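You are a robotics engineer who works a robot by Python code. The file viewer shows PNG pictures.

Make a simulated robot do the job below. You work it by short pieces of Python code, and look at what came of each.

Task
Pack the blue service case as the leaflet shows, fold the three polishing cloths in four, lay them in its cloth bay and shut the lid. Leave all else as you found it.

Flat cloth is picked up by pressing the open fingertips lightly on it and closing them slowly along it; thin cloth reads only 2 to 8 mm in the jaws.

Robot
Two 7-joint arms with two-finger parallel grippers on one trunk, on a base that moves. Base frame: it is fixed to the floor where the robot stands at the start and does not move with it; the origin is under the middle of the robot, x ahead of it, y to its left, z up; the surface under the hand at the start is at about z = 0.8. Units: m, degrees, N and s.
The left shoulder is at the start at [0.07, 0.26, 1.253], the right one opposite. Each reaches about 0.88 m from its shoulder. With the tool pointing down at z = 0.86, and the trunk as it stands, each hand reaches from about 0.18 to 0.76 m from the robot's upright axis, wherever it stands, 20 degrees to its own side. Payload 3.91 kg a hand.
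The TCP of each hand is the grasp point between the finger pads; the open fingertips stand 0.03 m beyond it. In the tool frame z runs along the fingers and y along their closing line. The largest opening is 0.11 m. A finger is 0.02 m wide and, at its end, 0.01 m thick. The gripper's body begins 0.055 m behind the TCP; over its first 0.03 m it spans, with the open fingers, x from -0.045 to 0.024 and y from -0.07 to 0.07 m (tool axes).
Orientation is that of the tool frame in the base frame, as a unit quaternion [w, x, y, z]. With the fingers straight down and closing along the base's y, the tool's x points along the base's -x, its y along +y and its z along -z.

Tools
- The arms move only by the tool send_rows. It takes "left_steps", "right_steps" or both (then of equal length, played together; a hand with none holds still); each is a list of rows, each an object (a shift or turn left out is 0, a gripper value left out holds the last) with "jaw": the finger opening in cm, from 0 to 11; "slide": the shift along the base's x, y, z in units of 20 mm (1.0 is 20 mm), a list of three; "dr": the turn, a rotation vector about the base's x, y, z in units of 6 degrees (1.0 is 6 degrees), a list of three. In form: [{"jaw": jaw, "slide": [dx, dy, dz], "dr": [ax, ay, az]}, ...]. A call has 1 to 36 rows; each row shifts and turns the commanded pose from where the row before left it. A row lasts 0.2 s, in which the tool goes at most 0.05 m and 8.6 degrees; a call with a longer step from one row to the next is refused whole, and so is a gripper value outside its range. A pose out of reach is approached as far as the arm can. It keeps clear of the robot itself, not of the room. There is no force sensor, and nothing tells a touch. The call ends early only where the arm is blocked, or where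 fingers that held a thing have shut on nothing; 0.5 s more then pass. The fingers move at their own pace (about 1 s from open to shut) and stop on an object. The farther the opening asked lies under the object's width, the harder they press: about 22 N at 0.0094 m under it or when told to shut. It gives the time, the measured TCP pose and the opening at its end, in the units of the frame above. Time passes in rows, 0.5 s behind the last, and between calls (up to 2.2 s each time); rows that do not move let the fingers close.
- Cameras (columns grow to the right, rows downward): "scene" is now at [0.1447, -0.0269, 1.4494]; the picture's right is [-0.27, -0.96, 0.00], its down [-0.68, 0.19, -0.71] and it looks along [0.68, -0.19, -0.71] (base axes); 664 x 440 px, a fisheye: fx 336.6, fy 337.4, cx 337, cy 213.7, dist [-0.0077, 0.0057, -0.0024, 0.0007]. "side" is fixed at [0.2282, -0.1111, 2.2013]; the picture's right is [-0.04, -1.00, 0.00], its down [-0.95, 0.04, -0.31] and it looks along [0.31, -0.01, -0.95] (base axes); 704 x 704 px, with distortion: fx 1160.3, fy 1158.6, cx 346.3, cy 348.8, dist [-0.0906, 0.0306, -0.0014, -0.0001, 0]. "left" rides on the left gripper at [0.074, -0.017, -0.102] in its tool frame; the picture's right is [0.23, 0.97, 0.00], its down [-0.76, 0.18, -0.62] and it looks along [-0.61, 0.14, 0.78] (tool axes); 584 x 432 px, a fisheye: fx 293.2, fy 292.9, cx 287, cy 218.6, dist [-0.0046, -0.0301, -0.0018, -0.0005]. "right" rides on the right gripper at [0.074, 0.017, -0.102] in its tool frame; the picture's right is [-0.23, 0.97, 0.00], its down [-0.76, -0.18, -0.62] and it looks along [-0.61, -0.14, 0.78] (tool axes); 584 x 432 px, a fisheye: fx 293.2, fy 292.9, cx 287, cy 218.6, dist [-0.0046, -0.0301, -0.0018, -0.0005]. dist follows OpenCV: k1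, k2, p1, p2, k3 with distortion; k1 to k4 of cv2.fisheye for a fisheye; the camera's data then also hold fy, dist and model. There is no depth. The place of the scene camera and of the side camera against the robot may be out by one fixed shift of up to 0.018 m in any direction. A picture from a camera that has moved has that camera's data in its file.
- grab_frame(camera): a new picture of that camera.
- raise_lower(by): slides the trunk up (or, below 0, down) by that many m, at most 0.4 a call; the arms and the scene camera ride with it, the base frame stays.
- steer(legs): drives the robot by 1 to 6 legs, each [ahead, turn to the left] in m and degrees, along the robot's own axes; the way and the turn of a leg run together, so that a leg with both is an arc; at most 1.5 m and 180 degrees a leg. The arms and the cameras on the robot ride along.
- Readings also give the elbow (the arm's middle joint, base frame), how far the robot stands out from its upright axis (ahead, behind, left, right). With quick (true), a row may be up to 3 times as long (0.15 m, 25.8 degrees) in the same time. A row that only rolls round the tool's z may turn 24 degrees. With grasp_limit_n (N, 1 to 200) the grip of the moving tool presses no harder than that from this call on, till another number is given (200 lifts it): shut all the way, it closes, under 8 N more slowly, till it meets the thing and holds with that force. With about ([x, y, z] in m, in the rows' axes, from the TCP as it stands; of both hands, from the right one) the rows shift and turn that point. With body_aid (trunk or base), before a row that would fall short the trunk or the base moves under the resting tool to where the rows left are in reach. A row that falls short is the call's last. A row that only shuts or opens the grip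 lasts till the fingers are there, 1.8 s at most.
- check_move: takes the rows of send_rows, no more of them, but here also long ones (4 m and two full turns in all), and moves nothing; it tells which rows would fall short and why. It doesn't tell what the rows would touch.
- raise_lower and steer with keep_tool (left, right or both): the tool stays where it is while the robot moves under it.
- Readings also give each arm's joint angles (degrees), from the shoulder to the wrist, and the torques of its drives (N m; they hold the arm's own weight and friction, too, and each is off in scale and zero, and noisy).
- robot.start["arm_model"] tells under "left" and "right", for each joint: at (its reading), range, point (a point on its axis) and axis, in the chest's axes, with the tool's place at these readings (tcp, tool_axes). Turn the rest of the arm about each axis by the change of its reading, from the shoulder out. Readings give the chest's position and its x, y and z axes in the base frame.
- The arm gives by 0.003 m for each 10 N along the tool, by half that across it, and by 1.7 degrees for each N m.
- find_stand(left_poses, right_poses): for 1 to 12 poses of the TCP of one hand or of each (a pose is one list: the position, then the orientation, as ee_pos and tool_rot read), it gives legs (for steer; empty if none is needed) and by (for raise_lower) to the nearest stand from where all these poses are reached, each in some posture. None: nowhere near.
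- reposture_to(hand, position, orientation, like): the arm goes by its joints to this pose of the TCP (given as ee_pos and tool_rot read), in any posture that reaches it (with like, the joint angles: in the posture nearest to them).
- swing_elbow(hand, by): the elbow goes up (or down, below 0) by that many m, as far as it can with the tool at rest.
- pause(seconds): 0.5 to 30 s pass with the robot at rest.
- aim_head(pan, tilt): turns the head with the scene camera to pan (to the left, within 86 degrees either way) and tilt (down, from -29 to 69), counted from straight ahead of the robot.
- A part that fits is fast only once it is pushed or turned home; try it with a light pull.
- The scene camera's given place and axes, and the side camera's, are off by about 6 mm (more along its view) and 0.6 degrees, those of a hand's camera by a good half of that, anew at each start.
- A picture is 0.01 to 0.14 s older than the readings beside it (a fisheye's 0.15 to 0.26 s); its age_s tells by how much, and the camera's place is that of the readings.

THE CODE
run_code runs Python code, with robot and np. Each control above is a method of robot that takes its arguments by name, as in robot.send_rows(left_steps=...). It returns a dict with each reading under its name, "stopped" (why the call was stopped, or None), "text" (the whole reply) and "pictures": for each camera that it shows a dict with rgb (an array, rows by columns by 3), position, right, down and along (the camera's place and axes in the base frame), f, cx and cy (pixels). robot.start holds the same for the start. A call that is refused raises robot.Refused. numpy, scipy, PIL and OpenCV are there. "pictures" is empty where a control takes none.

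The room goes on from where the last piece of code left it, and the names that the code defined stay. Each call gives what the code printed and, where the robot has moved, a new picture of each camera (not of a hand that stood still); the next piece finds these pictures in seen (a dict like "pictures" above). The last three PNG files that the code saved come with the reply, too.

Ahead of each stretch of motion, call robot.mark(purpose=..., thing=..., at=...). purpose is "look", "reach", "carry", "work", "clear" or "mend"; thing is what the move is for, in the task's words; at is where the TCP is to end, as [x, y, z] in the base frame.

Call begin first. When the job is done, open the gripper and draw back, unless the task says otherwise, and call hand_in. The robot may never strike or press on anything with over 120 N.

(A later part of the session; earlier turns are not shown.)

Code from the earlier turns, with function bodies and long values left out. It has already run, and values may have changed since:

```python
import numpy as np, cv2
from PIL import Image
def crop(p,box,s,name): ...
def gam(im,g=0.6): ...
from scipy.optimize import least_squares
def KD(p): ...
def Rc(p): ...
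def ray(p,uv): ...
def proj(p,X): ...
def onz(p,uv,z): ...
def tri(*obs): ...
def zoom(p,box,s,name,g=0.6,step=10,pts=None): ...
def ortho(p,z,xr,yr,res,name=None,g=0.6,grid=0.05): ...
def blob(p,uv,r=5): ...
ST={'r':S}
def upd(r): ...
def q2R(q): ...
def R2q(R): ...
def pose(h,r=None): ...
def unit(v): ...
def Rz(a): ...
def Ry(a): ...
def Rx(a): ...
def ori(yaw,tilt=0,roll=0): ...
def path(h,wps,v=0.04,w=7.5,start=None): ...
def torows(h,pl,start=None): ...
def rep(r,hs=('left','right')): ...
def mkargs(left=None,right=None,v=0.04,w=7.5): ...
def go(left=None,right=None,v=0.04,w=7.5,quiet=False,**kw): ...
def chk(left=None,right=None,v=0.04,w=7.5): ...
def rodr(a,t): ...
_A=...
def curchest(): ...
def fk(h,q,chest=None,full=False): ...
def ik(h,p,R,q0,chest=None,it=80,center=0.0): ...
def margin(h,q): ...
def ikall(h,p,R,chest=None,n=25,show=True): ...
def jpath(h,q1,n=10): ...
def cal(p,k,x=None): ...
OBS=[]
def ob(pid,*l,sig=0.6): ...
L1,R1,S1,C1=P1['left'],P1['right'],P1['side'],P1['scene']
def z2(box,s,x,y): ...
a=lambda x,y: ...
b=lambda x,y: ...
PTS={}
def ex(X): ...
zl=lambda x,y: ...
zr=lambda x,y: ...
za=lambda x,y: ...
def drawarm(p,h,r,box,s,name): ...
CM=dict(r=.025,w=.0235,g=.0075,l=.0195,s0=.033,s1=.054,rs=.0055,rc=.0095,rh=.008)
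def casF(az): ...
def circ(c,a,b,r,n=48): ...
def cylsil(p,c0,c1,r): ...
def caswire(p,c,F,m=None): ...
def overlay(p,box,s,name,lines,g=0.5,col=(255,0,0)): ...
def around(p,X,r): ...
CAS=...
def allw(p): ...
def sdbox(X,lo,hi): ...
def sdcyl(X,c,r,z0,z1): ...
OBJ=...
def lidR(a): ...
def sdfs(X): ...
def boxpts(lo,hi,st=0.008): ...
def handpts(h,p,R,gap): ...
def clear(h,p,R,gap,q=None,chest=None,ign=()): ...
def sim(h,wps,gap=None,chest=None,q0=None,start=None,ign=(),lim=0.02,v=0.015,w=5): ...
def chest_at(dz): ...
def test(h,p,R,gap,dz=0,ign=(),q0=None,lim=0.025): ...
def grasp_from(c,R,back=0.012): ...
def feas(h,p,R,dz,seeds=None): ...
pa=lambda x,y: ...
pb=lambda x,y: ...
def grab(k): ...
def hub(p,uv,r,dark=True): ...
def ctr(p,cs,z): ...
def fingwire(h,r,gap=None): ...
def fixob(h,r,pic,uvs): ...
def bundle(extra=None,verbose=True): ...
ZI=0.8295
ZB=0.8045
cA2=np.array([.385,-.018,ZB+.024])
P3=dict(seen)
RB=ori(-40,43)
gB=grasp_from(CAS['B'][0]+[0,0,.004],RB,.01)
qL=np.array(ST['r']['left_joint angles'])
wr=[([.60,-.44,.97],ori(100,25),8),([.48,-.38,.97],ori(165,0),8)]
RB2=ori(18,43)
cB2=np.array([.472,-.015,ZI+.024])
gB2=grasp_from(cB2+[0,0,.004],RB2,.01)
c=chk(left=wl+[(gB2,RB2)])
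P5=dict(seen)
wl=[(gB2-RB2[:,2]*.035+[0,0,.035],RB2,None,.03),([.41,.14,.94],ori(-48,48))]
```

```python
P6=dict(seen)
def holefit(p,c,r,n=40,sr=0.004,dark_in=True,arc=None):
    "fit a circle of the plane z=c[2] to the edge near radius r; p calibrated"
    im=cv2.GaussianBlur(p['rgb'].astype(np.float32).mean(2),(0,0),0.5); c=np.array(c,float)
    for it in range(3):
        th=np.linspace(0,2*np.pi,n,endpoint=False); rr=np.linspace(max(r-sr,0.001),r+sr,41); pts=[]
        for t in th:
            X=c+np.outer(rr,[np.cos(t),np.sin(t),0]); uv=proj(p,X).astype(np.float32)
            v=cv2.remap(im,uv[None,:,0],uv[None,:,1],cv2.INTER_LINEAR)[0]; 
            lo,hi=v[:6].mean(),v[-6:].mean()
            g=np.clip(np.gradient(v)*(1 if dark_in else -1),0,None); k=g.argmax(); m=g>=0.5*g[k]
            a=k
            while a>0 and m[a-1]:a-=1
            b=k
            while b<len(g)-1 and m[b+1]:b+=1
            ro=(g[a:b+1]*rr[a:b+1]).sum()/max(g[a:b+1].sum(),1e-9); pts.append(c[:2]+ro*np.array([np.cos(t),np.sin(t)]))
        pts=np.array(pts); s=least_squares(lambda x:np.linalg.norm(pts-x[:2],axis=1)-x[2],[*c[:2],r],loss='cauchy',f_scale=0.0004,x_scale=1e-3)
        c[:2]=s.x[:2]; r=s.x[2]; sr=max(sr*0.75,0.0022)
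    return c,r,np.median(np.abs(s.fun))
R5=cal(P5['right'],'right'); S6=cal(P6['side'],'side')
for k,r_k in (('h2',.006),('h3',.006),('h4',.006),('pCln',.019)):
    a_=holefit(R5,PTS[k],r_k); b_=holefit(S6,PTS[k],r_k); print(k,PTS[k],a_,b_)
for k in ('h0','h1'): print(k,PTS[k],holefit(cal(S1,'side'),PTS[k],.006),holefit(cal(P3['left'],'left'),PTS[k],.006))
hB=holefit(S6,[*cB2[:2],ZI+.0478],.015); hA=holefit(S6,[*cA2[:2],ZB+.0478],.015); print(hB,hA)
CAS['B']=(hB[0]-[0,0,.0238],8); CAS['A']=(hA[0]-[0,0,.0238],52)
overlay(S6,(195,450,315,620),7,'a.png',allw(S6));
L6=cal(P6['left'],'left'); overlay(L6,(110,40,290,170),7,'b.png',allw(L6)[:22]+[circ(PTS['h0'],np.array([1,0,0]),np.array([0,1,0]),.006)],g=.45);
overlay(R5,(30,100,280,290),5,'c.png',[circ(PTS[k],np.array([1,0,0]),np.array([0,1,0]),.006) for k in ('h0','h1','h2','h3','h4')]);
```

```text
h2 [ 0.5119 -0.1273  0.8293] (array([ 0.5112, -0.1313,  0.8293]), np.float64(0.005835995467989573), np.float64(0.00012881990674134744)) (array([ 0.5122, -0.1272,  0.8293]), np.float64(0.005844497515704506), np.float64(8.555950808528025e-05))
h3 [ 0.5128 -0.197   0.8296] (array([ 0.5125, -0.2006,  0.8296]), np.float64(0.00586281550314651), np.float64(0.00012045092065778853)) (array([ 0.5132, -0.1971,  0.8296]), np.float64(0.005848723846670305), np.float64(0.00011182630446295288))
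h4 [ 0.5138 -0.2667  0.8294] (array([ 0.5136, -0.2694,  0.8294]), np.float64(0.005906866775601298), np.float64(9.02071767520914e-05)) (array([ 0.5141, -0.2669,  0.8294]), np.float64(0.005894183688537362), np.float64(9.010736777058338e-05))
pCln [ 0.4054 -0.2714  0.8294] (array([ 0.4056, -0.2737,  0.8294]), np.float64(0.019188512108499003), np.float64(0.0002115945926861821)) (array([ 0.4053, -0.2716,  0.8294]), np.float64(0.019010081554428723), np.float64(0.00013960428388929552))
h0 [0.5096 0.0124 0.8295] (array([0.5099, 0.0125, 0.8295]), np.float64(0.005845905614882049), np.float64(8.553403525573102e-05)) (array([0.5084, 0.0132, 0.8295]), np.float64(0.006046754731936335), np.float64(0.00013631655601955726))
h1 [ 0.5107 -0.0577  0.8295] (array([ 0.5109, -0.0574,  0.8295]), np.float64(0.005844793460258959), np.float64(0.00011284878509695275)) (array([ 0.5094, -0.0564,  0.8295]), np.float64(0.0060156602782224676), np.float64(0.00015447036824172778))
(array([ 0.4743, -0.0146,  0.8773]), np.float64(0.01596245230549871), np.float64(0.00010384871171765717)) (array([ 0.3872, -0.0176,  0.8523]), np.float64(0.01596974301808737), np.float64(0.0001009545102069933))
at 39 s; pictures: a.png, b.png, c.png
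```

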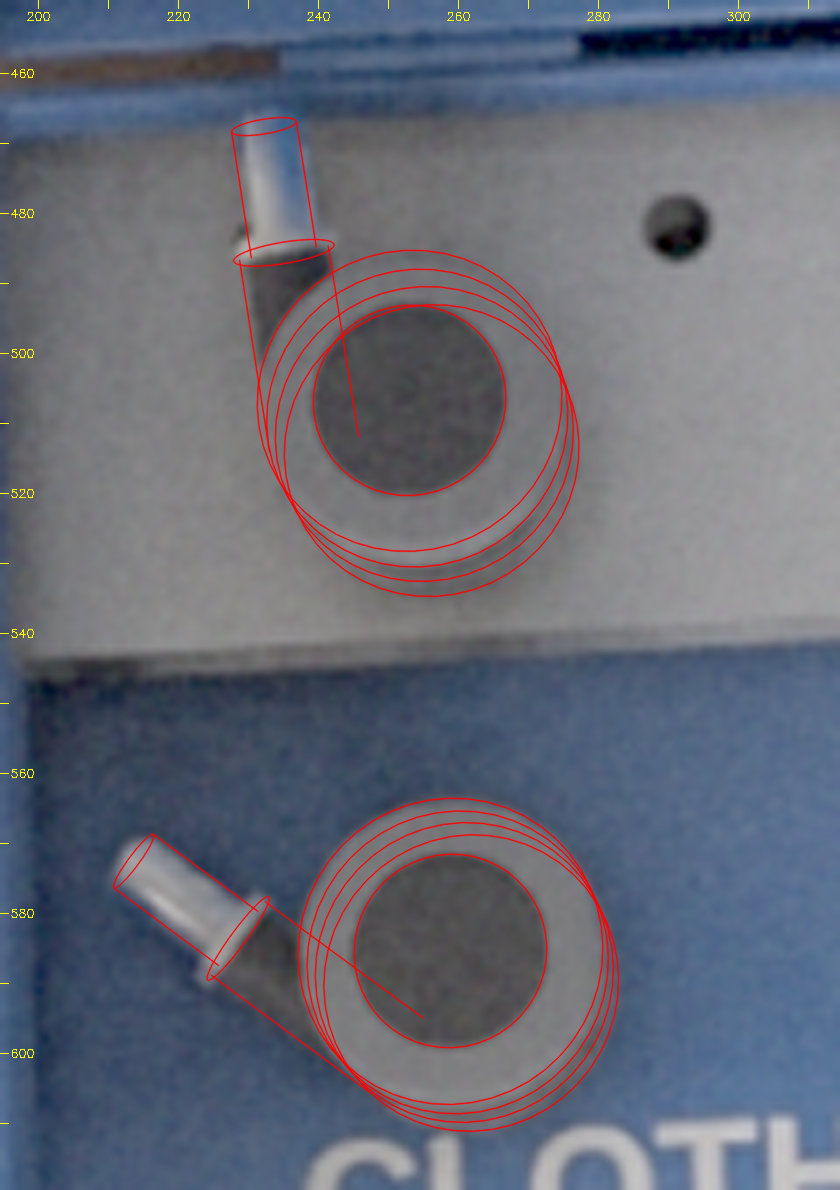

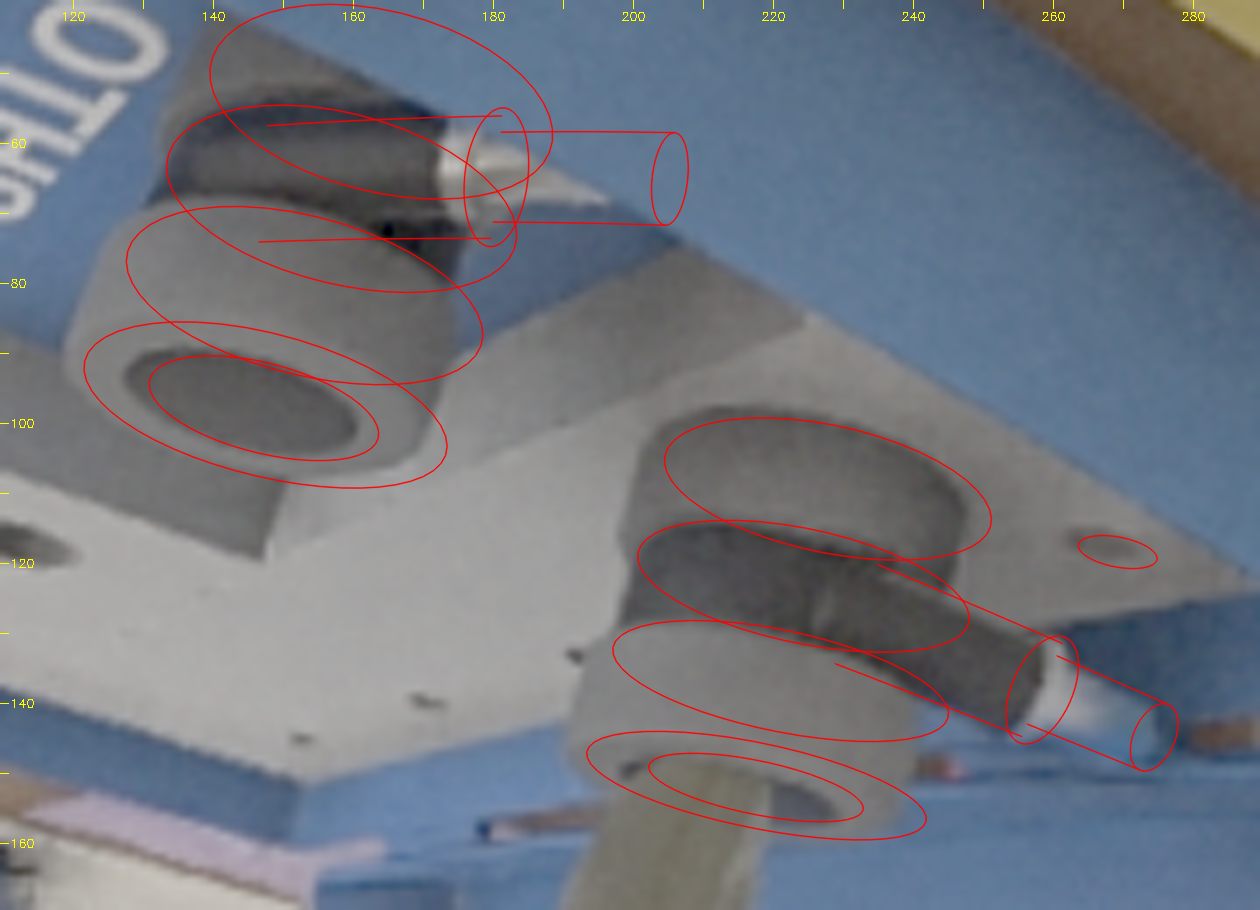

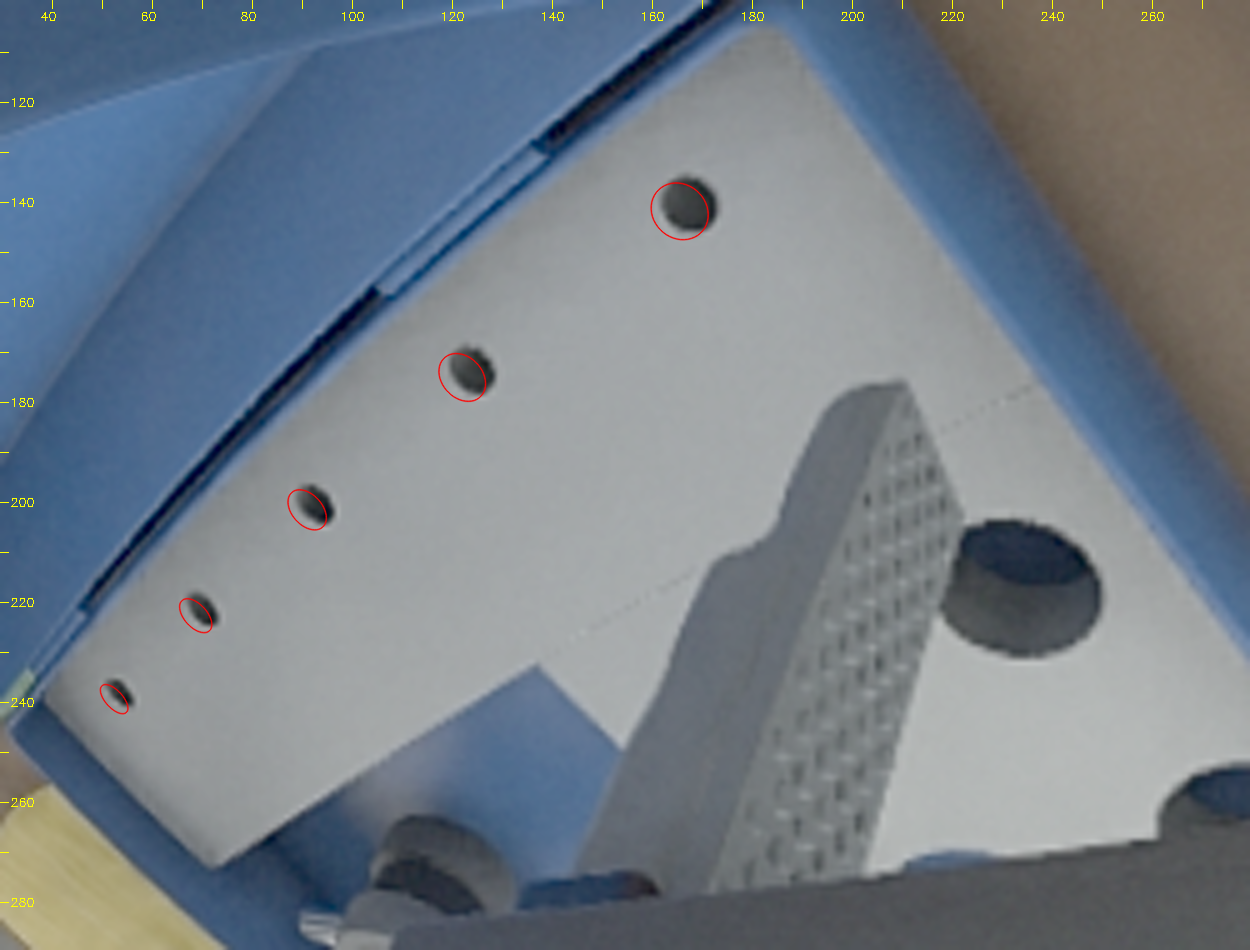

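```python
Rg=grab('right'); Lg6=grab('left'); print(ST['r']['right_ee_pos'],ST['r']['left_ee_pos'],Rg['position'],P5['right']['position'],Lg6['position'],P6['left']['position'])
def addhole(k,name,pic,r_k,sig=.4,c=None):
    pc=cal(pic,name); c_,rr,res=holefit(pc,PTS[k] if c is None else c,r_k); ob(k,(name,pic,proj(pc,c_)),sig=sig); return c_,rr,res
for k in ('h0','h1'): ob(k,('right',Rg,blob(Rg,proj(cal(Rg,'right'),PTS[k])+[1,-1],5)),sig=.5)
for k,r_k in (('h2',.006),('h3',.006),('h4',.006),('pCln',.019)): print(addhole(k,'right',Rg,r_k))
OBS[:]=[o for o in OBS if not (o[2][0]=='h' and (o[0]=='side' or o[1] is P3['left']))]
for i in range(5): addhole('h%d'%i,'side',S1,.006,.2)
for i in range(2): addhole('h%d'%i,'left',P3['left'],.006,.5)
Lc6=cal(Lg6,'left'); cc=holefit(Lc6,hA[0],.016,sr=.005); print(cc)
ob('Abay',('left',Lg6,proj(Lc6,cc[0])),('side',P6['side'],proj(S6,hA[0])),sig=.4)
ob('h0',('left',Lg6,blob(Lg6,(267.5,117.5),7)),sig=.8); ob('bayT',('left',Lg6,(147,119.3)),('right',Rg,(137,232.3)),sig=.7)
ob('paint',('right',Rg,(364,120)),sig=1); ob('pNL',('right',Rg,(279,45)),sig=1)
C6=P6['scene']
for i in range(1,5): ob('h%d'%i,('scene',C6,blob(C6,proj(cal(C6,'scene'),PTS['h%d'%i]),4)),sig=.5)
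bundle(ex)
```

```text
[0.4799, -0.3793, 0.9707] [0.4101, 0.1405, 0.9399] [ 0.5471 -0.416   1.0723] [ 0.5474 -0.416   1.071 ] [0.3148 0.2234 0.9521] [0.3148 0.2234 0.9521]
(array([ 0.5116, -0.1309,  0.8293]), np.float64(0.005768327763658546), np.float64(0.0001735062967852417))
(array([ 0.5128, -0.2002,  0.8296]), np.float64(0.005862204626352648), np.float64(8.432314135522817e-05))
(array([ 0.5139, -0.2694,  0.8294]), np.float64(0.005915091358833774), np.float64(9.373075134286009e-05))
(array([ 0.4056, -0.2738,  0.8294]), np.float64(0.019052847422648442), np.float64(0.00018156891892893816))
(array([ 0.384 , -0.0178,  0.8523]), np.float64(0.016217695306099043), np.float64(0.00017082425176859033))
left [-1.  -3.4 -1.9] [-0.25  0.52  0.18] sd [0.5 0.4 0.5] [0.14 0.14 0.1 ]
right [-0.1 -0.6 -3.7] [-0.12 -0.01 -0.32] sd [0.4 0.4 0.5] [0.12 0.11 0.1 ]
scene [4.  8.3 0.1] [ 0.03 -0.01 -0.41] sd [2.3 3.  1.5] [0.24 0.18 0.12]
side [4.5 1.8 5.2] [-0.16 -0.08  0.19] sd [4.5 5.7 1.7] [0.23 0.18 0.09]
Abay [ 0.3864 -0.0183  0.8518] [0.6 0.7 0.8] [('le', [2.0, 0.4])]
Atip [0.8021 0.3121 0.8296] [3.  1.1 4. ] []
Atop [0.8291 0.2587 0.8496] [1.  0.7 0.8] [('le', [0.0, 1.4]), ('le', [-1.8, -1.4])]
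Btop [0.8426 0.1405 0.8496] [1.1 1.  0.9] []
Ctip [ 0.8413 -0.0676  0.8262] [1.5 2.8 1.6] []
Ctop [ 0.7811 -0.0654  0.8494] [0.9 1.  0.9] [('ri', [2.0, -0.1])]
Dtip [ 0.6352 -0.3777  0.8263] [0.9 1.1 1.4] []
bayT [ 0.4431 -0.1484  0.8283] [0.7 0.7 1.1] [('le', [2.9, 1.4])]
caseNR [ 0.2636 -0.3191  0.8454] [1.2 1.9 6.5] []
gFL [0.7842 0.3345 0.8035] [1.7 0.9 1.9] [('le', [-0.3, 1.3]), ('le', [-1.8, -1.8])]
gFR [0.7782 0.0872 0.8034] [1.1 1.4 1.3] [('le', [-2.6, 0.0])]
gNR [0.5268 0.0945 0.8029] [1.3 1.1 2.1] []
h0 [0.5094 0.012  0.8288] [0.5 0.5 0.6] [('le', [2.3, -0.1])]
h1 [ 0.5105 -0.058   0.8287] [0.5 0.5 0.6] []
h2 [ 0.5118 -0.128   0.8285] [0.5 0.5 0.6] []
h3 [ 0.5129 -0.1978  0.8287] [0.5 0.5 0.6] [('ri', [-1.4, -0.4])]
h4 [ 0.514  -0.2678  0.8286] [0.5 0.5 0.6] []
leaf [0.7106 0.0871 1.0994] [2.5 1.2 2.9] []
lidL [0.6173 0.0578 1.1098] [3.9 2.  6. ] [('si', [-4.2, 0.0]), ('sc', [1.4, 1.6]), ('le', [-2.4, 0.5])]
pCln [ 0.4051 -0.2723  0.8286] [0.6 0.6 0.7] []
pFL [ 0.785  -0.3883  0.8053] [1.5 1.5 1.8] []
pNL [ 0.5343 -0.3993  0.803 ] [0.9 0.9 1.9] []
pOil [ 0.4037 -0.1897  0.8286] [0.6 0.6 0.7] []
pPnt [ 0.3151 -0.2811  0.8286] [0.7 0.7 0.8] []
pWax [ 0.3135 -0.197   0.8286] [0.6 0.7 0.8] []
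paint [ 0.4518 -0.4352  0.8473] [0.8 0.9 1.6] []
shelfL [0.6991 0.103  1.0923] [2.6 1.2 3.2] []
tblBL [0.9313 0.3585 0.8025] [3.6 1.4 1.9] [('le', [-1.4, -0.5])]
wax [ 0.7337 -0.0451  0.8448] [1.6 4.2 1.7] [('le', [-0.2, -1.3]), ('ri', [-1.5, 0.7])]
fix [np.float64(1.7), np.float64(2.1), np.float64(0.4)]
at 39 s; pictures: none, as the robot has not moved
```

```python
ZI=0.8287; ZB=0.8040
S6=cal(P6['side'],'side')
hB=holefit(S6,[*cB2[:2],ZI+.0478],.016); hA=holefit(S6,[*cA2[:2],ZB+.0478],.016)
CAS['B']=(hB[0]-[0,0,.0238],6.5); CAS['A']=(hA[0]-[0,0,.0238],52); print(CAS['A'],CAS['B'])
HG=np.array([0.5405,-0.128,0.852]); CY=0.95; RC=Rz(CY)
def caspick(c,az,t=45):
    R=ori(180+az,-t); return np.array(c)-R[:,2]*.012,R
def inspose(i,t=45,yaw=0):
    "TCP pose with the nominal in-hand caster fully home in hole i"
    R=ori(90+CY+yaw,t); c=PTS['h%d'%i]+Rz(CY+yaw)@[-CM['l'],0,0]+[0,0,CM['s0']]; return c-R[:,2]*.012,R
g,Rg_=caspick(*CAS['B'])
w1=[([.42,-.16,.96],ori(178,-25),7.2),(g-Rg_[:,2]*.045+[0,0,.02],Rg_,7.2)]
w2=[(g-Rg_[:,2]*.012,Rg_,7.2,.025),(g,Rg_,7.2,.012)]
q1=sim('right',w1+w2,ign=('B',))
pi_,Ri=inspose(0)
w3=[(g+[-.005,0,.05],Rg_),(pi_+[-.01,0,.065],Ri),(pi_+[0,0,.032],Ri),(pi_,Ri)]
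q2=sim('right',w3,gap=.05,q0=q1,start=(g,Rg_),ign=('B',))
c=chk(right=w1+w2+w3)
```

```text
(array([ 0.3865, -0.0183,  0.828 ]), 52) (array([ 0.4737, -0.0151,  0.8527]), 6.5)
right n 29 ikerr 0.0002 margin 1 qend [  65.   -1. -126.   92.  -47.  -71.  -10.] | fing-insert 3mm@28, fing-rim 20mm@28
right n 35 ikerr 0.0388 margin 1 qend [  24.  -22.    1.   70.   83. -114. -166.] | fing-rim 3mm@34, fing-lid 10mm@34, fing-insert 12mm@34
34 every row is in reach
at 39 s; pictures: scene, side
```

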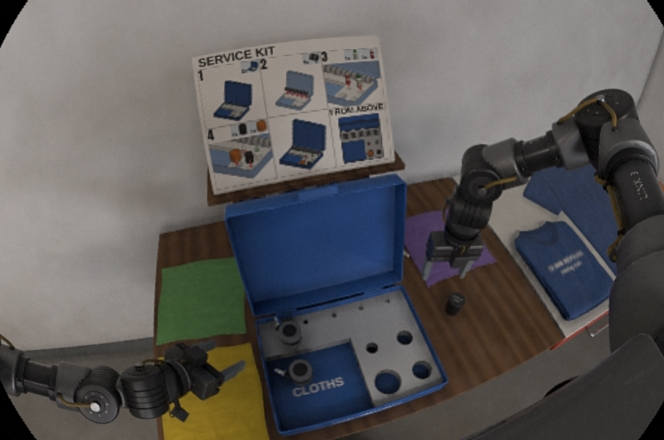

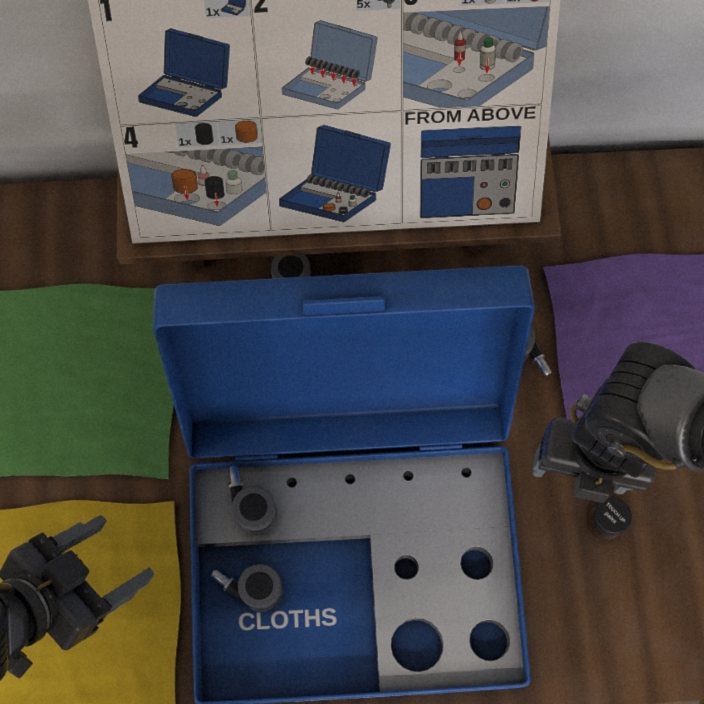

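```python
robot.mark(purpose='reach',thing='caster 1 of 5',at=g.tolist())
r=go(right=w1)
pic=cal(r['pictures']['right'],'right') if 'right' in r['pictures'] else cal(grab('right'),'right')
hb=holefit(pic,hB[0],.016); print(hb,hB[0])
overlay(pic,around(pic,CAS['B'][0],100),5,'a.png',caswire(pic,CAS['B'][0],casF(CAS['B'][1])));
```

```text
right [ 0.433  -0.0199  0.9136] z [ 0.701  0.077 -0.709] y [ 0.111 -0.994  0.003] gap 0.072 q [73.2, -14.3, -134.0, 101.8, -84.1, -63.7, 40.9] elbow [0.41, -0.145, 1.248]
t 41.8 chest [0.0004, -0.0008, 1.3731]
(array([ 0.4745, -0.0174,  0.8765]), np.float64(0.016186108284205875), np.float64(6.768008677574162e-05)) [ 0.4737 -0.0151  0.8765]
at 42 s; pictures: scene, right, side, a.png
```

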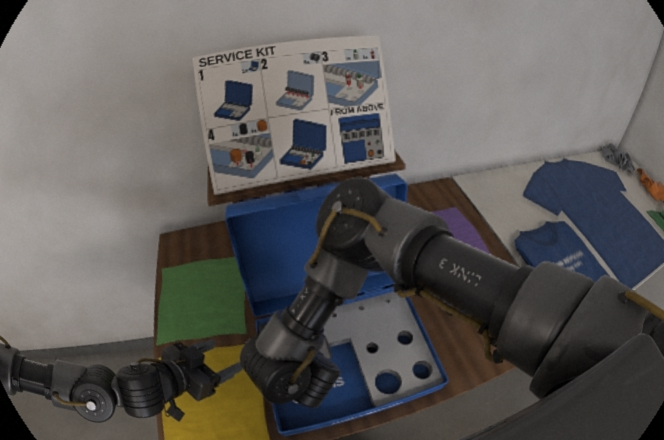

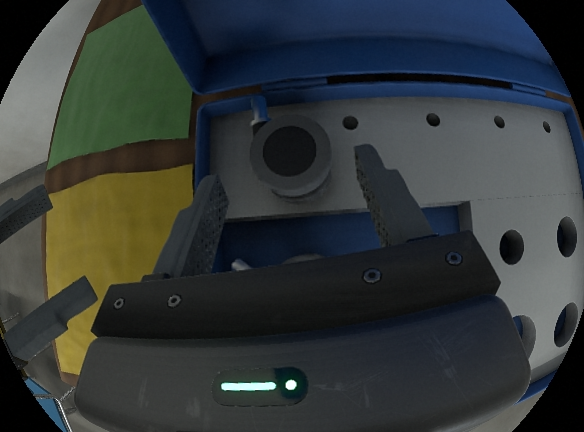

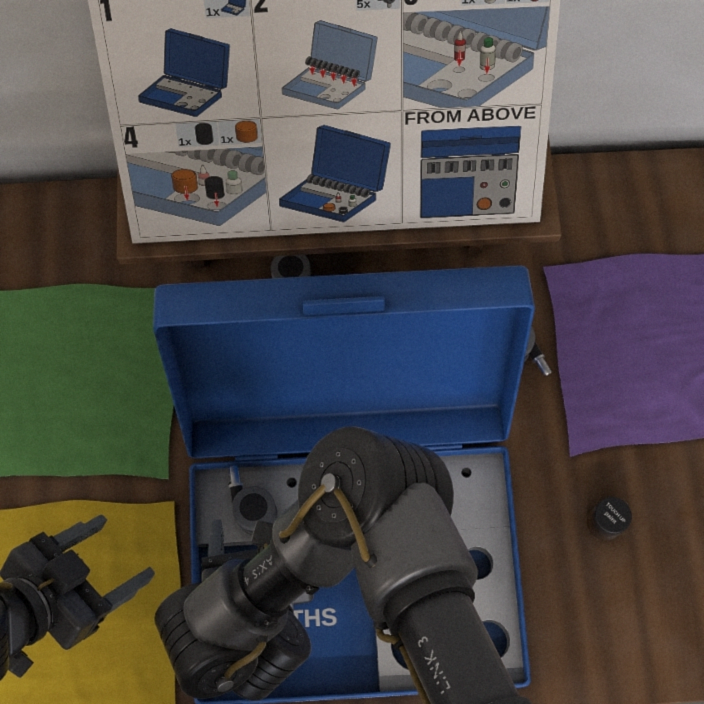

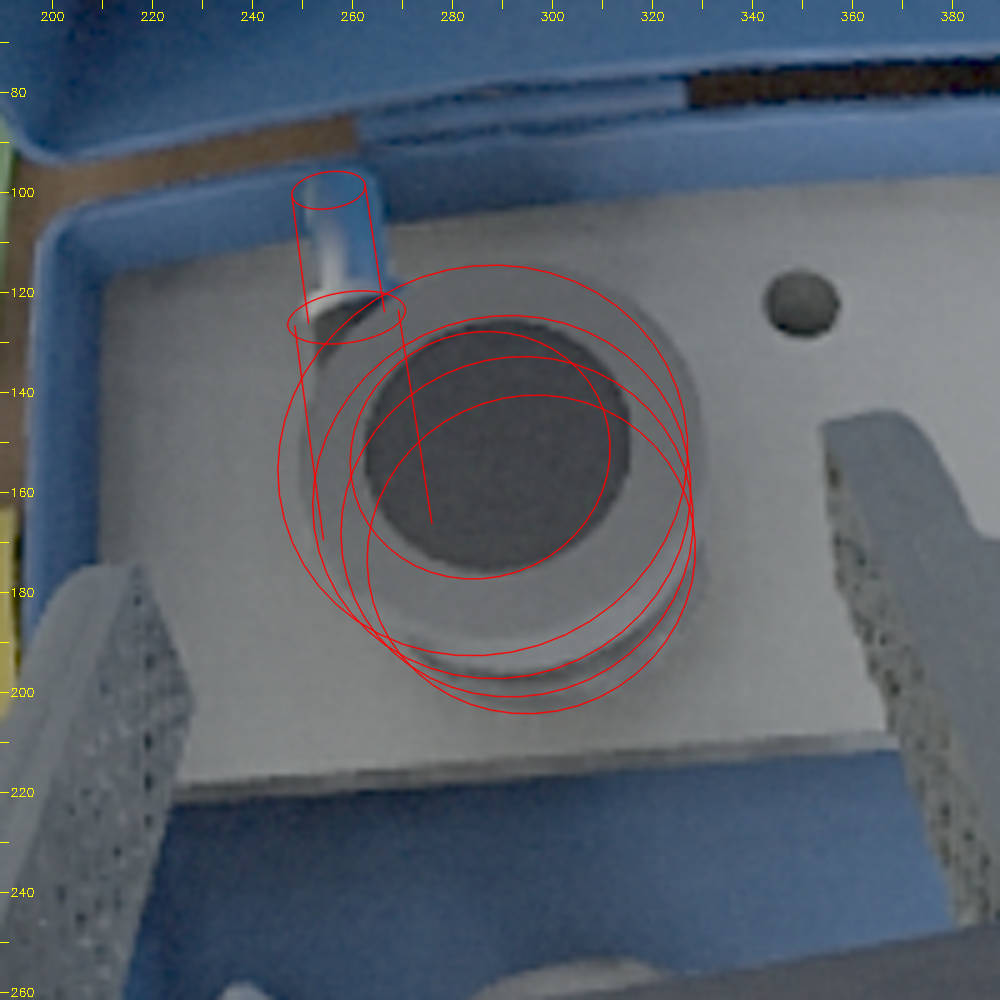

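```python
cB=hb[0]-[0,0,.0238]
tip=onz(pic,(257.7,97.5),cB[2]); col=onz(pic,(261,124),cB[2]); print(tip-cB,np.linalg.norm(tip-cB),np.degrees(np.arctan2(*(tip-cB)[1::-1]))-np.degrees(np.arctan2(.018,.055)))
for i in (1,2,3): print(addhole('h%d'%i,'right',r['pictures']['right'] if 'right' in r['pictures'] else ST['r']['pictures']['right'],.006,.5,c=PTS['h%d'%i]+[0,-.002,0]))
g,Rg_=caspick(cB,6.5)
w2=[(g-Rg_[:,2]*.012,Rg_,7.2,.025),(g,Rg_,7.2,.012),(None,None,3.5)]
w3=[(g+[-.005,0,.05],Rg_,None,.025),(pi_+[-.01,0,.065],Ri),(pi_+[0,0,.034],Ri,None,.02)]
c=chk(right=w2+w3)
if not any('short' in k for k in c):
    r=go(right=w2); G0=(pose('right'),cB.copy(),6.5)
```

```text
[0.0533 0.0245 0.    ] 0.05864549004619485 6.518212784922348
Traceback (most recent call last):
  File "code40", line 4, in <module>
    for i in (1,2,3): print(addhole('h%d'%i,'right',r['pictures']['right'] if 'right' in r['pictures'] else ST['r']['pictures']['right'],.006,.5,c=PTS['h%d'%i]+[0,-.002,0]))
                                                                                                            ~~~~~~~~~~~~~~~~~~~^^^^^^^^^
KeyError: 'right'
at 42 s; pictures: none, as the robot has not moved
```

```python
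P7=dict(seen)
for i in (1,2,3): print(addhole('h%d'%i,'right',P7['right'],.006,.5,c=PTS['h%d'%i]+[0,-.002,0]))
g,Rg_=caspick(cB,6.5)
w2=[(g-Rg_[:,2]*.012,Rg_,7.2,.025),(g,Rg_,7.2,.012),(None,None,3.5)]
w3=[(g+[-.005,0,.05],Rg_,None,.025),(pi_+[-.01,0,.065],Ri),(pi_+[0,0,.034],Ri,None,.02)]
c=chk(right=w2+w3)
if not any('short' in k for k in c):
    r=go(right=w2); G0=(pose('right'),cB.copy(),6.5)
```

```text
(array([ 0.5107, -0.0601,  0.8287]), np.float64(0.006041702316219722), np.float64(9.320584136637746e-05))
(array([ 0.5117, -0.1298,  0.8285]), np.float64(0.006091527754531138), np.float64(6.439857744401341e-05))
(array([ 0.5125, -0.1992,  0.8287]), np.float64(0.0060230945607944505), np.float64(8.817172482668192e-05))
27 every row is in reach
right [ 0.4665 -0.0181  0.8603] z [ 0.705  0.082 -0.704] y [ 0.116 -0.993  0.001] gap 0.049 q [70.5, -8.7, -136.9, 91.2, -52.4, -65.1, 7.8] elbow [0.412, -0.182, 1.228]
t 43.8 chest [0.0002, 0.0002, 1.3727]
at 44 s; pictures: scene, right, side
```

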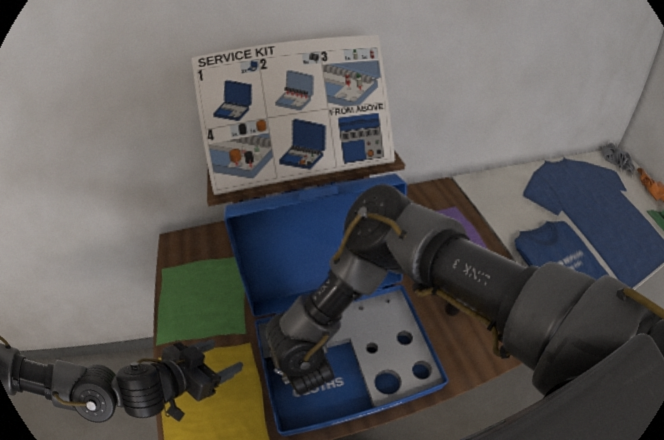

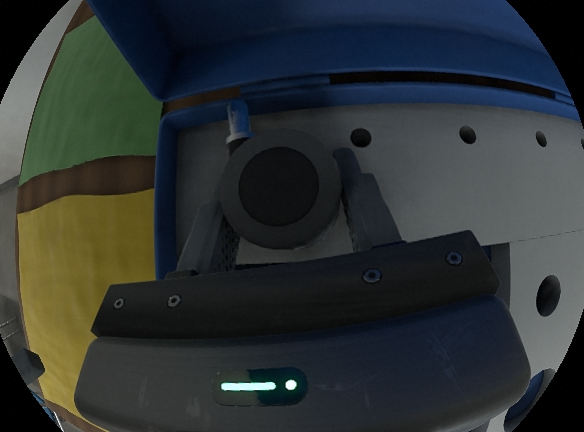

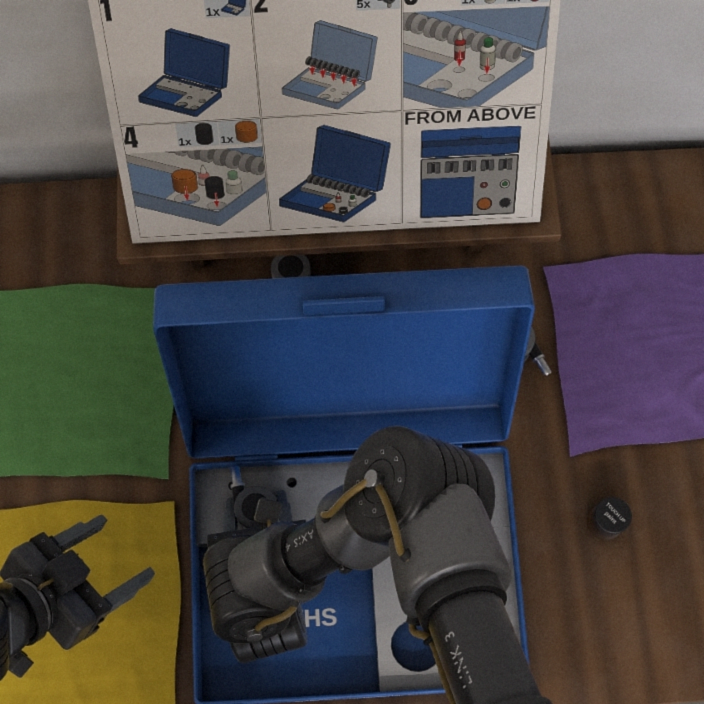

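```python
P8=dict(seen)
def ikstep(h,p,R,q0,chest=None,k=0.02):
    rg=_A[h][5]; q=np.array(q0,float); mid=rg.mean(1); half=(rg[:,1]-rg[:,0])/2
    for it in range(25):
        pp,RR,pts,axs=fk(h,q,chest,True); e=np.r_[p-pp,0.3*cv2.Rodrigues(R@RR.T)[0].ravel()]; err=np.linalg.norm(e)
        if err<1e-4 and it>2: break
        J=np.r_[np.cross(axs,pp-pts).T,0.3*axs.T]; free=np.ones(7)
        for _ in range(3):
            Jf=J*free; Ji=Jf.T@np.linalg.inv(Jf@Jf.T+1e-4*np.eye(6)); dq=Ji@e
            if it<2:
                g=-k*5*((q-mid)/half)**7*free; dq+=g-Ji@(Jf@g)
            bad=((q>=rg[:,1]-.01)&(dq>0))|((q<=rg[:,0]+.01)&(dq<0))
            if not (bad&(free>0)).any(): break
            free[bad]=0
        m=np.abs(dq).max()
        if m>0.15: dq*=0.15/m
        q=np.clip(q+np.degrees(dq),rg[:,0],rg[:,1])
    return q,err
def sim(h,wps,gap=None,chest=None,q0=None,start=None,ign=(),lim=0.02,v=0.015,w=5,k=0.02):
    q=np.array(q0 if q0 is not None else ST['r'][h+'_joint angles'],float); gap=gap if gap is not None else ST['r'][h+'_finger_gap']
    worst={};mm=999;me=0; pl=path(h,wps,v,w,start)
    for i,(p,R,j) in enumerate(pl):
        if j is not None: gap=j/100
        q,e=ikstep(h,p,R,q,chest,k); mm=min(mm,margin(h,q)); me=max(me,e)
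        for kk,d in clear(h,p,R,gap,q,chest,ign).items():
            if d<worst.get(kk,(9,))[0]: worst[kk]=(d,i)
    print(h,'n',len(pl),'ikerr %.4f'%me,'margin %.0f'%mm,'qend',q.round(0),'|',', '.join('%s-%s %.0fmm@%d'%(kk[0],kk[1],d*1000,i) for kk,(d,i) in sorted(worst.items(),key=lambda x:x[1][0]) if d<lim))
    return q
for k in (0,0.02,0.06): sim('right',w3+[(pi_,Ri)],ign=('B',),lim=.06,k=k)
```

```text
right n 33 ikerr 0.0000 margin 11 qend [ 52.  19. -87.  75. -37.   3.  39.] | fing-rim 3mm@32, fing-lid 10mm@32, fing-insert 12mm@32, body-lid 32mm@32, fing-table 40mm@32, body-rim 40mm@32, body-A 40mm@0, cam-insert 40mm@32, fing-A 44mm@32, cam-rim 47mm@32, cam-lid 53mm@32, body-cln 58mm@32
right n 33 ikerr 0.0000 margin 9 qend [ 48.  19. -78.  74. -44.  -0.  34.] | fing-rim 3mm@32, fing-lid 10mm@32, fing-insert 12mm@32, body-lid 32mm@32, fing-table 40mm@32, body-rim 40mm@32, body-A 40mm@0, cam-insert 40mm@32, fing-A 44mm@32, cam-rim 47mm@32, cam-lid 53mm@32, j5-lid 58mm@29, body-cln 58mm@32
right n 33 ikerr 0.0000 margin 10 qend [ 48.  19. -78.  74. -44.  -0.  34.] | fing-rim 3mm@32, fing-lid 10mm@32, fing-insert 12mm@32, body-lid 32mm@32, fing-table 40mm@32, body-rim 40mm@32, body-A 40mm@0, cam-insert 40mm@32, fing-A 44mm@32, cam-rim 47mm@32, cam-lid 53mm@32, j5-lid 58mm@29, body-cln 58mm@32
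at 44 s; pictures: none, as the robot has not moved
```

```python
OBJ.pop('B')
robot.mark(purpose='carry',thing='caster 1 of 5',at=pi_.tolist())
r=go(right=w3)
Rp=grab('right'); Lp=grab('left')
def inhand(G):
    (p,R),c,az=G; return R.T@(c-p),R.T@casF(az)
ch_,Fh=inhand(G0); print(ch_,Fh)
p,R=pose('right'); cW=p+R@ch_; FW=R@Fh
ex_,ey_=np.array([1.,0,0]),np.array([0,1.,0])
def holew(i): return [circ(PTS['h%d'%i],ex_,ey_,.0059)]
Rpc,Lpc=cal(Rp,'right'),cal(Lp,'left')
tipW=cW+FW@[CM['s1'],CM['l'],0]; print('tip',tipW,FW[:,0],'hole',PTS['h0'])
overlay(Rpc,(190,50,360,260),5,'a.png',caswire(Rpc,cW,FW)+holew(0),g=.45);
overlay(Lpc,around(Lpc,tipW+[0,0,.015],45),11,'b.png',caswire(Lpc,cW,FW)+holew(0),g=.45);
```

```text
right [0.491  0.0035 0.9042] z [-0.005  0.708 -0.707] y [-1.    -0.012 -0.005] gap 0.049 q [51.4, 21.2, -80.0, 80.8, -43.6, -2.1, 40.4] elbow [0.358, -0.368, 1.151]
t 48.7 chest [0.0003, 0.0, 1.3731]
[0.0002 0.0003 0.011 ] [[ 0.7044  0.0029  0.7098]
 [ 0.0032 -1.      0.0009]
 [ 0.7098  0.0016 -0.7044]]
tip [0.5088 0.0116 0.8413] [ 0.0016  0.0046 -1.    ] hole [0.5094 0.012  0.8288]
at 49 s; pictures: scene, right, side, a.png, b.png
```

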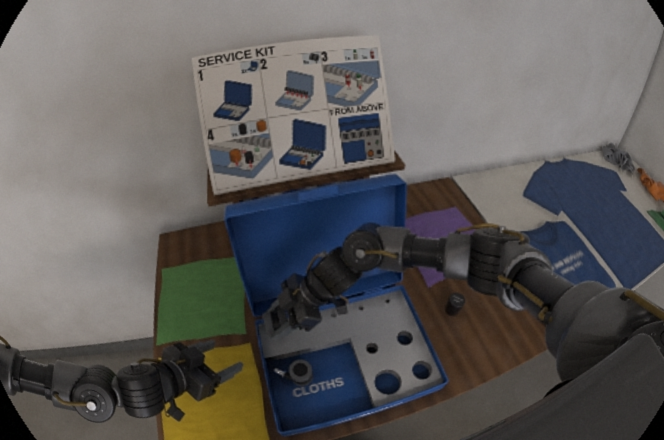

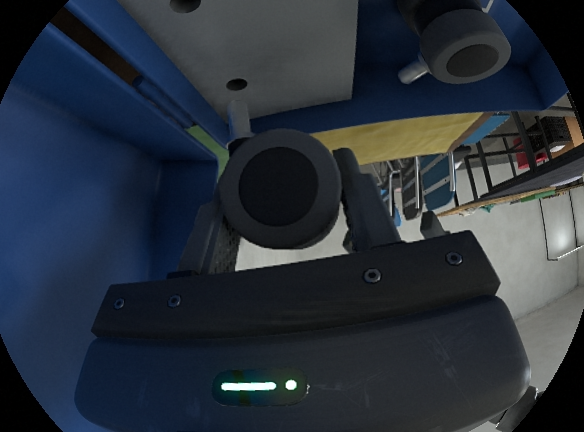

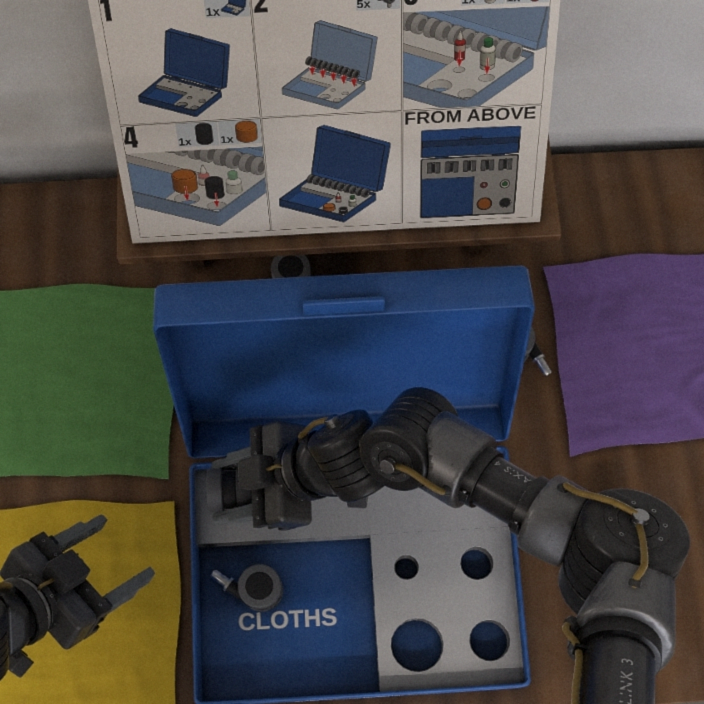

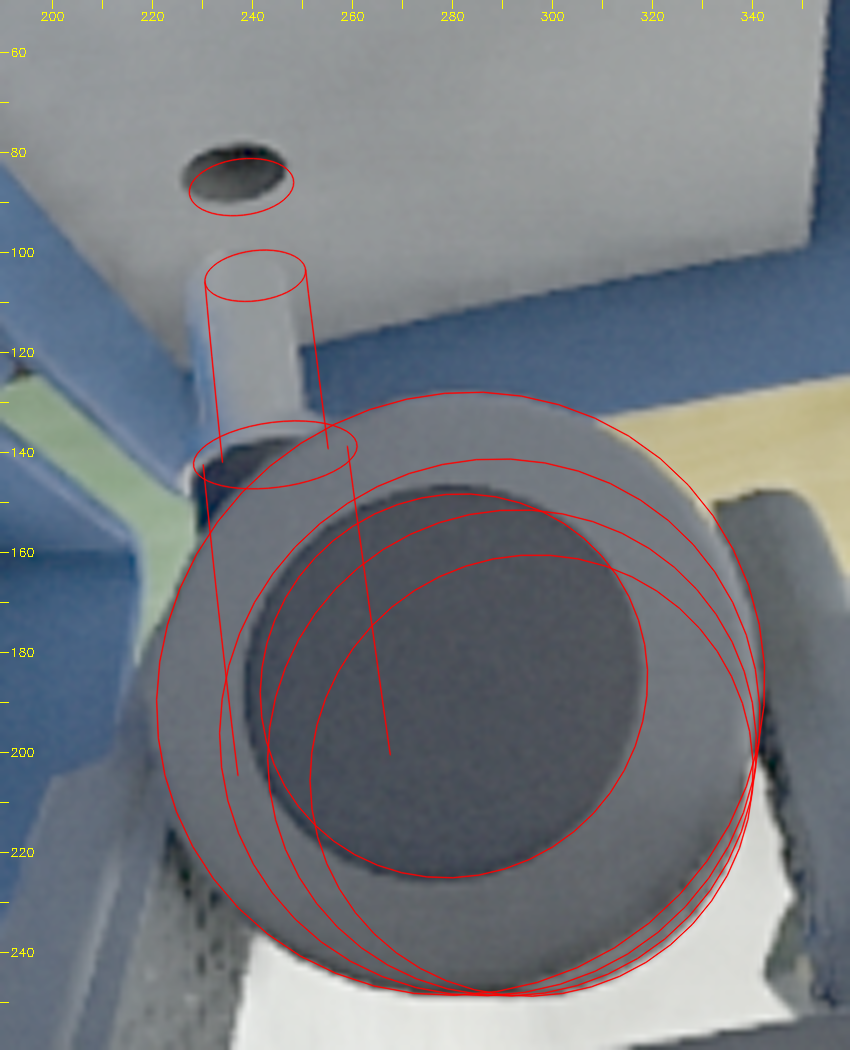

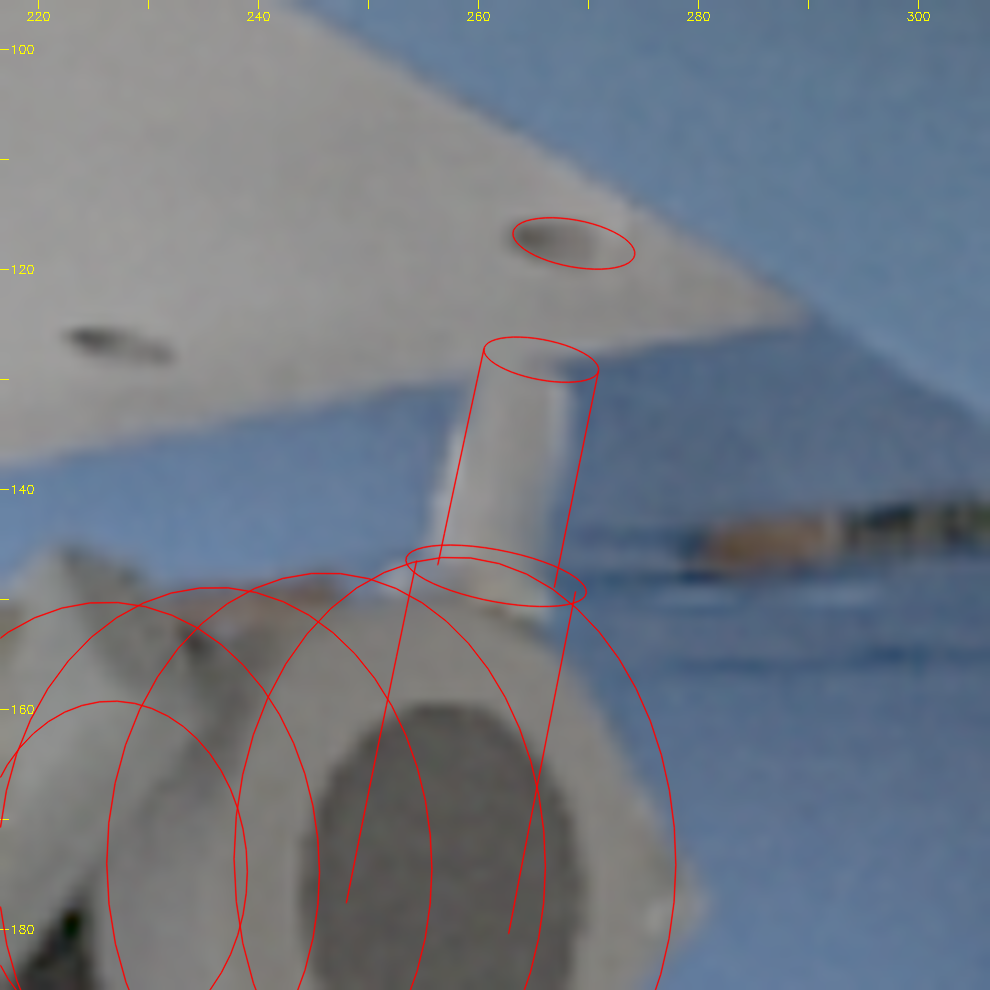

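```python
def grabn(k,n=6):
    ps=[grab(k) for i in range(n)]; p=dict(ps[-1]); p['rgb']=np.mean([x['rgb'] for x in ps],0).round().astype(np.uint8); return p
def rect(p,h,half=.014,z0=-.006,z1=.042,res=.00005,g=.5):
    d=h-p['position']; d[2]=0; d=unit(d); lat=np.array([d[1],-d[0],0])
    a=np.arange(-half,half,res); zz=np.arange(z1,z0,-res); A,Z=np.meshgrid(a,zz)
    uv=proj(p,h+A.reshape(-1,1)*lat+Z.reshape(-1,1)*[0,0,1]).reshape(*A.shape,2).astype(np.float32)
    im=cv2.remap(p['rgb'].astype(np.float32),uv[...,0],uv[...,1],cv2.INTER_CUBIC).clip(0,255)
    im=(im/255)**g; lo,hi=np.percentile(im,[.5,99.8]); im=(np.clip((im-lo)/(hi-lo),0,1)*255).astype(np.uint8).copy()
    for m in range(-12,13):
        x=int((m/1000+half)/res); 
        for y in range(0,im.shape[0],100): cv2.line(im,(x,y),(x,y+(14 if m%5==0 else 6)),(255,0,0) if m%5==0 else (255,255,0),1)
    for m in range(0,int(z1*1000),5):
        y=int((z1-m/1000)/res); cv2.line(im,(0,y),(12,y),(255,255,0),1); cv2.putText(im,str(m),(14,y+4),0,.45,(255,255,0),1)
    for m in (-5.5,5.5):
        x=int((m/1000+half)/res)
        for y in range(0,im.shape[0],24): cv2.line(im,(x,y),(x,y+5),(0,255,0),1)
    return im,lat
def hole_in(pc,i,r=.0059):
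    c=PTS['h%d'%i].copy(); c[2]=ZI
    c=onz(pc,blob(pc,proj(pc,c),int(.009/np.linalg.norm(c-pc['position'])*pc['f'])+1),ZI)
    return holefit(pc,c,r,sr=.003)
Rp=grabn('right'); Lp=grabn('left'); Rpc,Lpc=cal(Rp,'right'),cal(Lp,'left'); print(ST['r']['t'])
hR=hole_in(Rpc,0); hL=hole_in(Lpc,0); print(hR,hL)
i1,lat1=rect(Rpc,hR[0]); i2,lat2=rect(Lpc,hL[0]); print(lat1,lat2)
Image.fromarray(np.hstack([i1,i2])).save('a.png')
```

```text
48.7
(array([0.5093, 0.0092, 0.8287]), np.float64(0.005918986591244946), np.float64(5.556744461106657e-05)) (array([0.51  , 0.0112, 0.8287]), np.float64(0.006204368366433326), np.float64(0.00033998227173404885))
[ 0.9689 -0.2475  0.    ] [-0.7306 -0.6828  0.    ]
at 49 s; pictures: a.png
```

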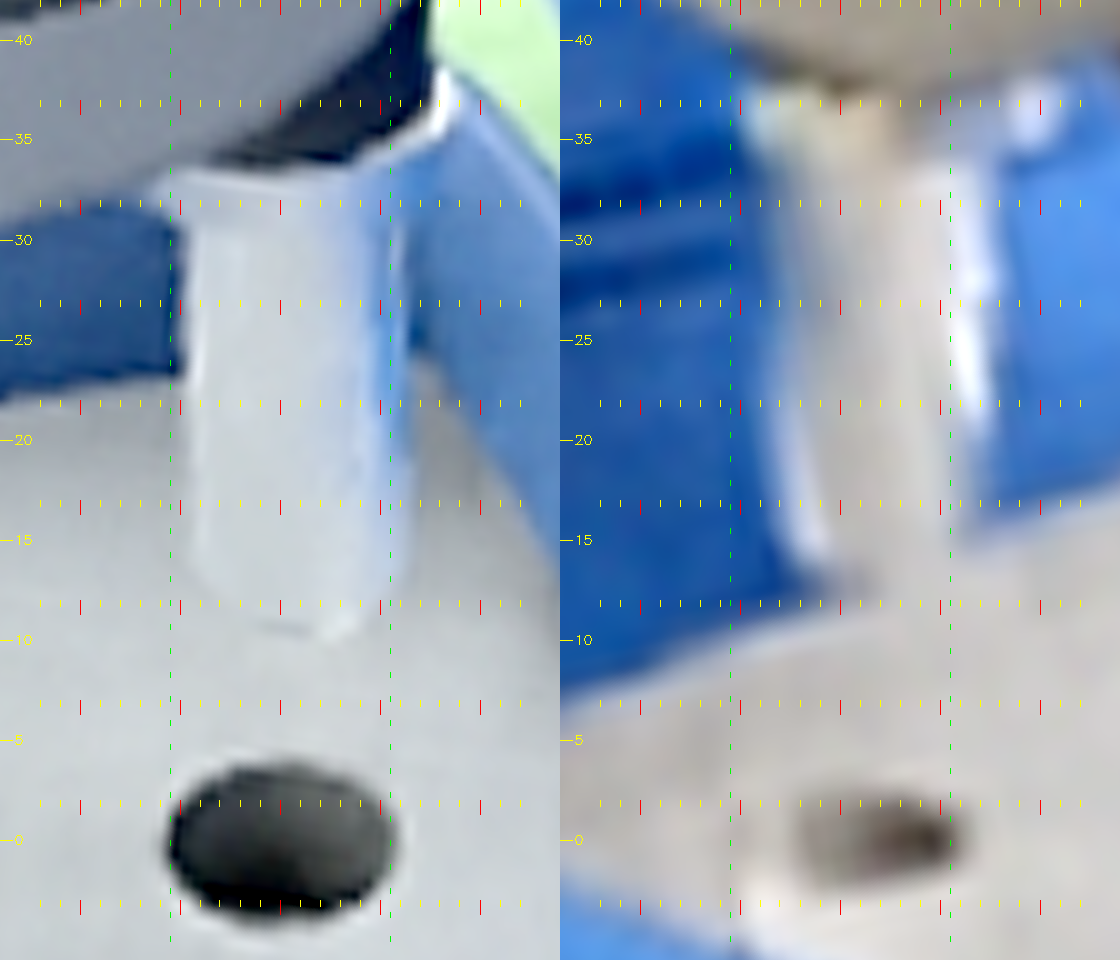

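```python
CM.update(l=.019)
Sp=grabn('side'); Spc=cal(Sp,'side')
print([holefit(cal(S1,'side'),PTS['h%d'%i],.006)[0] for i in range(5)])
print('h1 in left',holefit(Lpc,PTS['h1'],.006,sr=.003),PTS['h1'])
overlay(Spc,(195,450,275,530),12,'a.png',caswire(Spc,cW,FW)[:4],g=.4)
zoom(Spc,(195,450,275,530),12,'b.png',g=.4)
overlay(Lpc,(200,100,300,200),10,'c.png',holew(0)+holew(1)+[circ(cW-FW[:,2]*.0238,FW[:,0],FW[:,1],.016)],g=.45);
```

```text
[array([0.5094, 0.012 , 0.8288]), array([ 0.5105, -0.0579,  0.8287]), array([ 0.5118, -0.1279,  0.8285]), array([ 0.5129, -0.1978,  0.8287]), array([ 0.514 , -0.2678,  0.8286])]
h1 in left (array([ 0.5115, -0.0592,  0.8287]), np.float64(0.006005421411268086), np.float64(0.00018788097288780035)) [ 0.5105 -0.058   0.8287]
at 49 s; pictures: a.png, b.png, c.png
```

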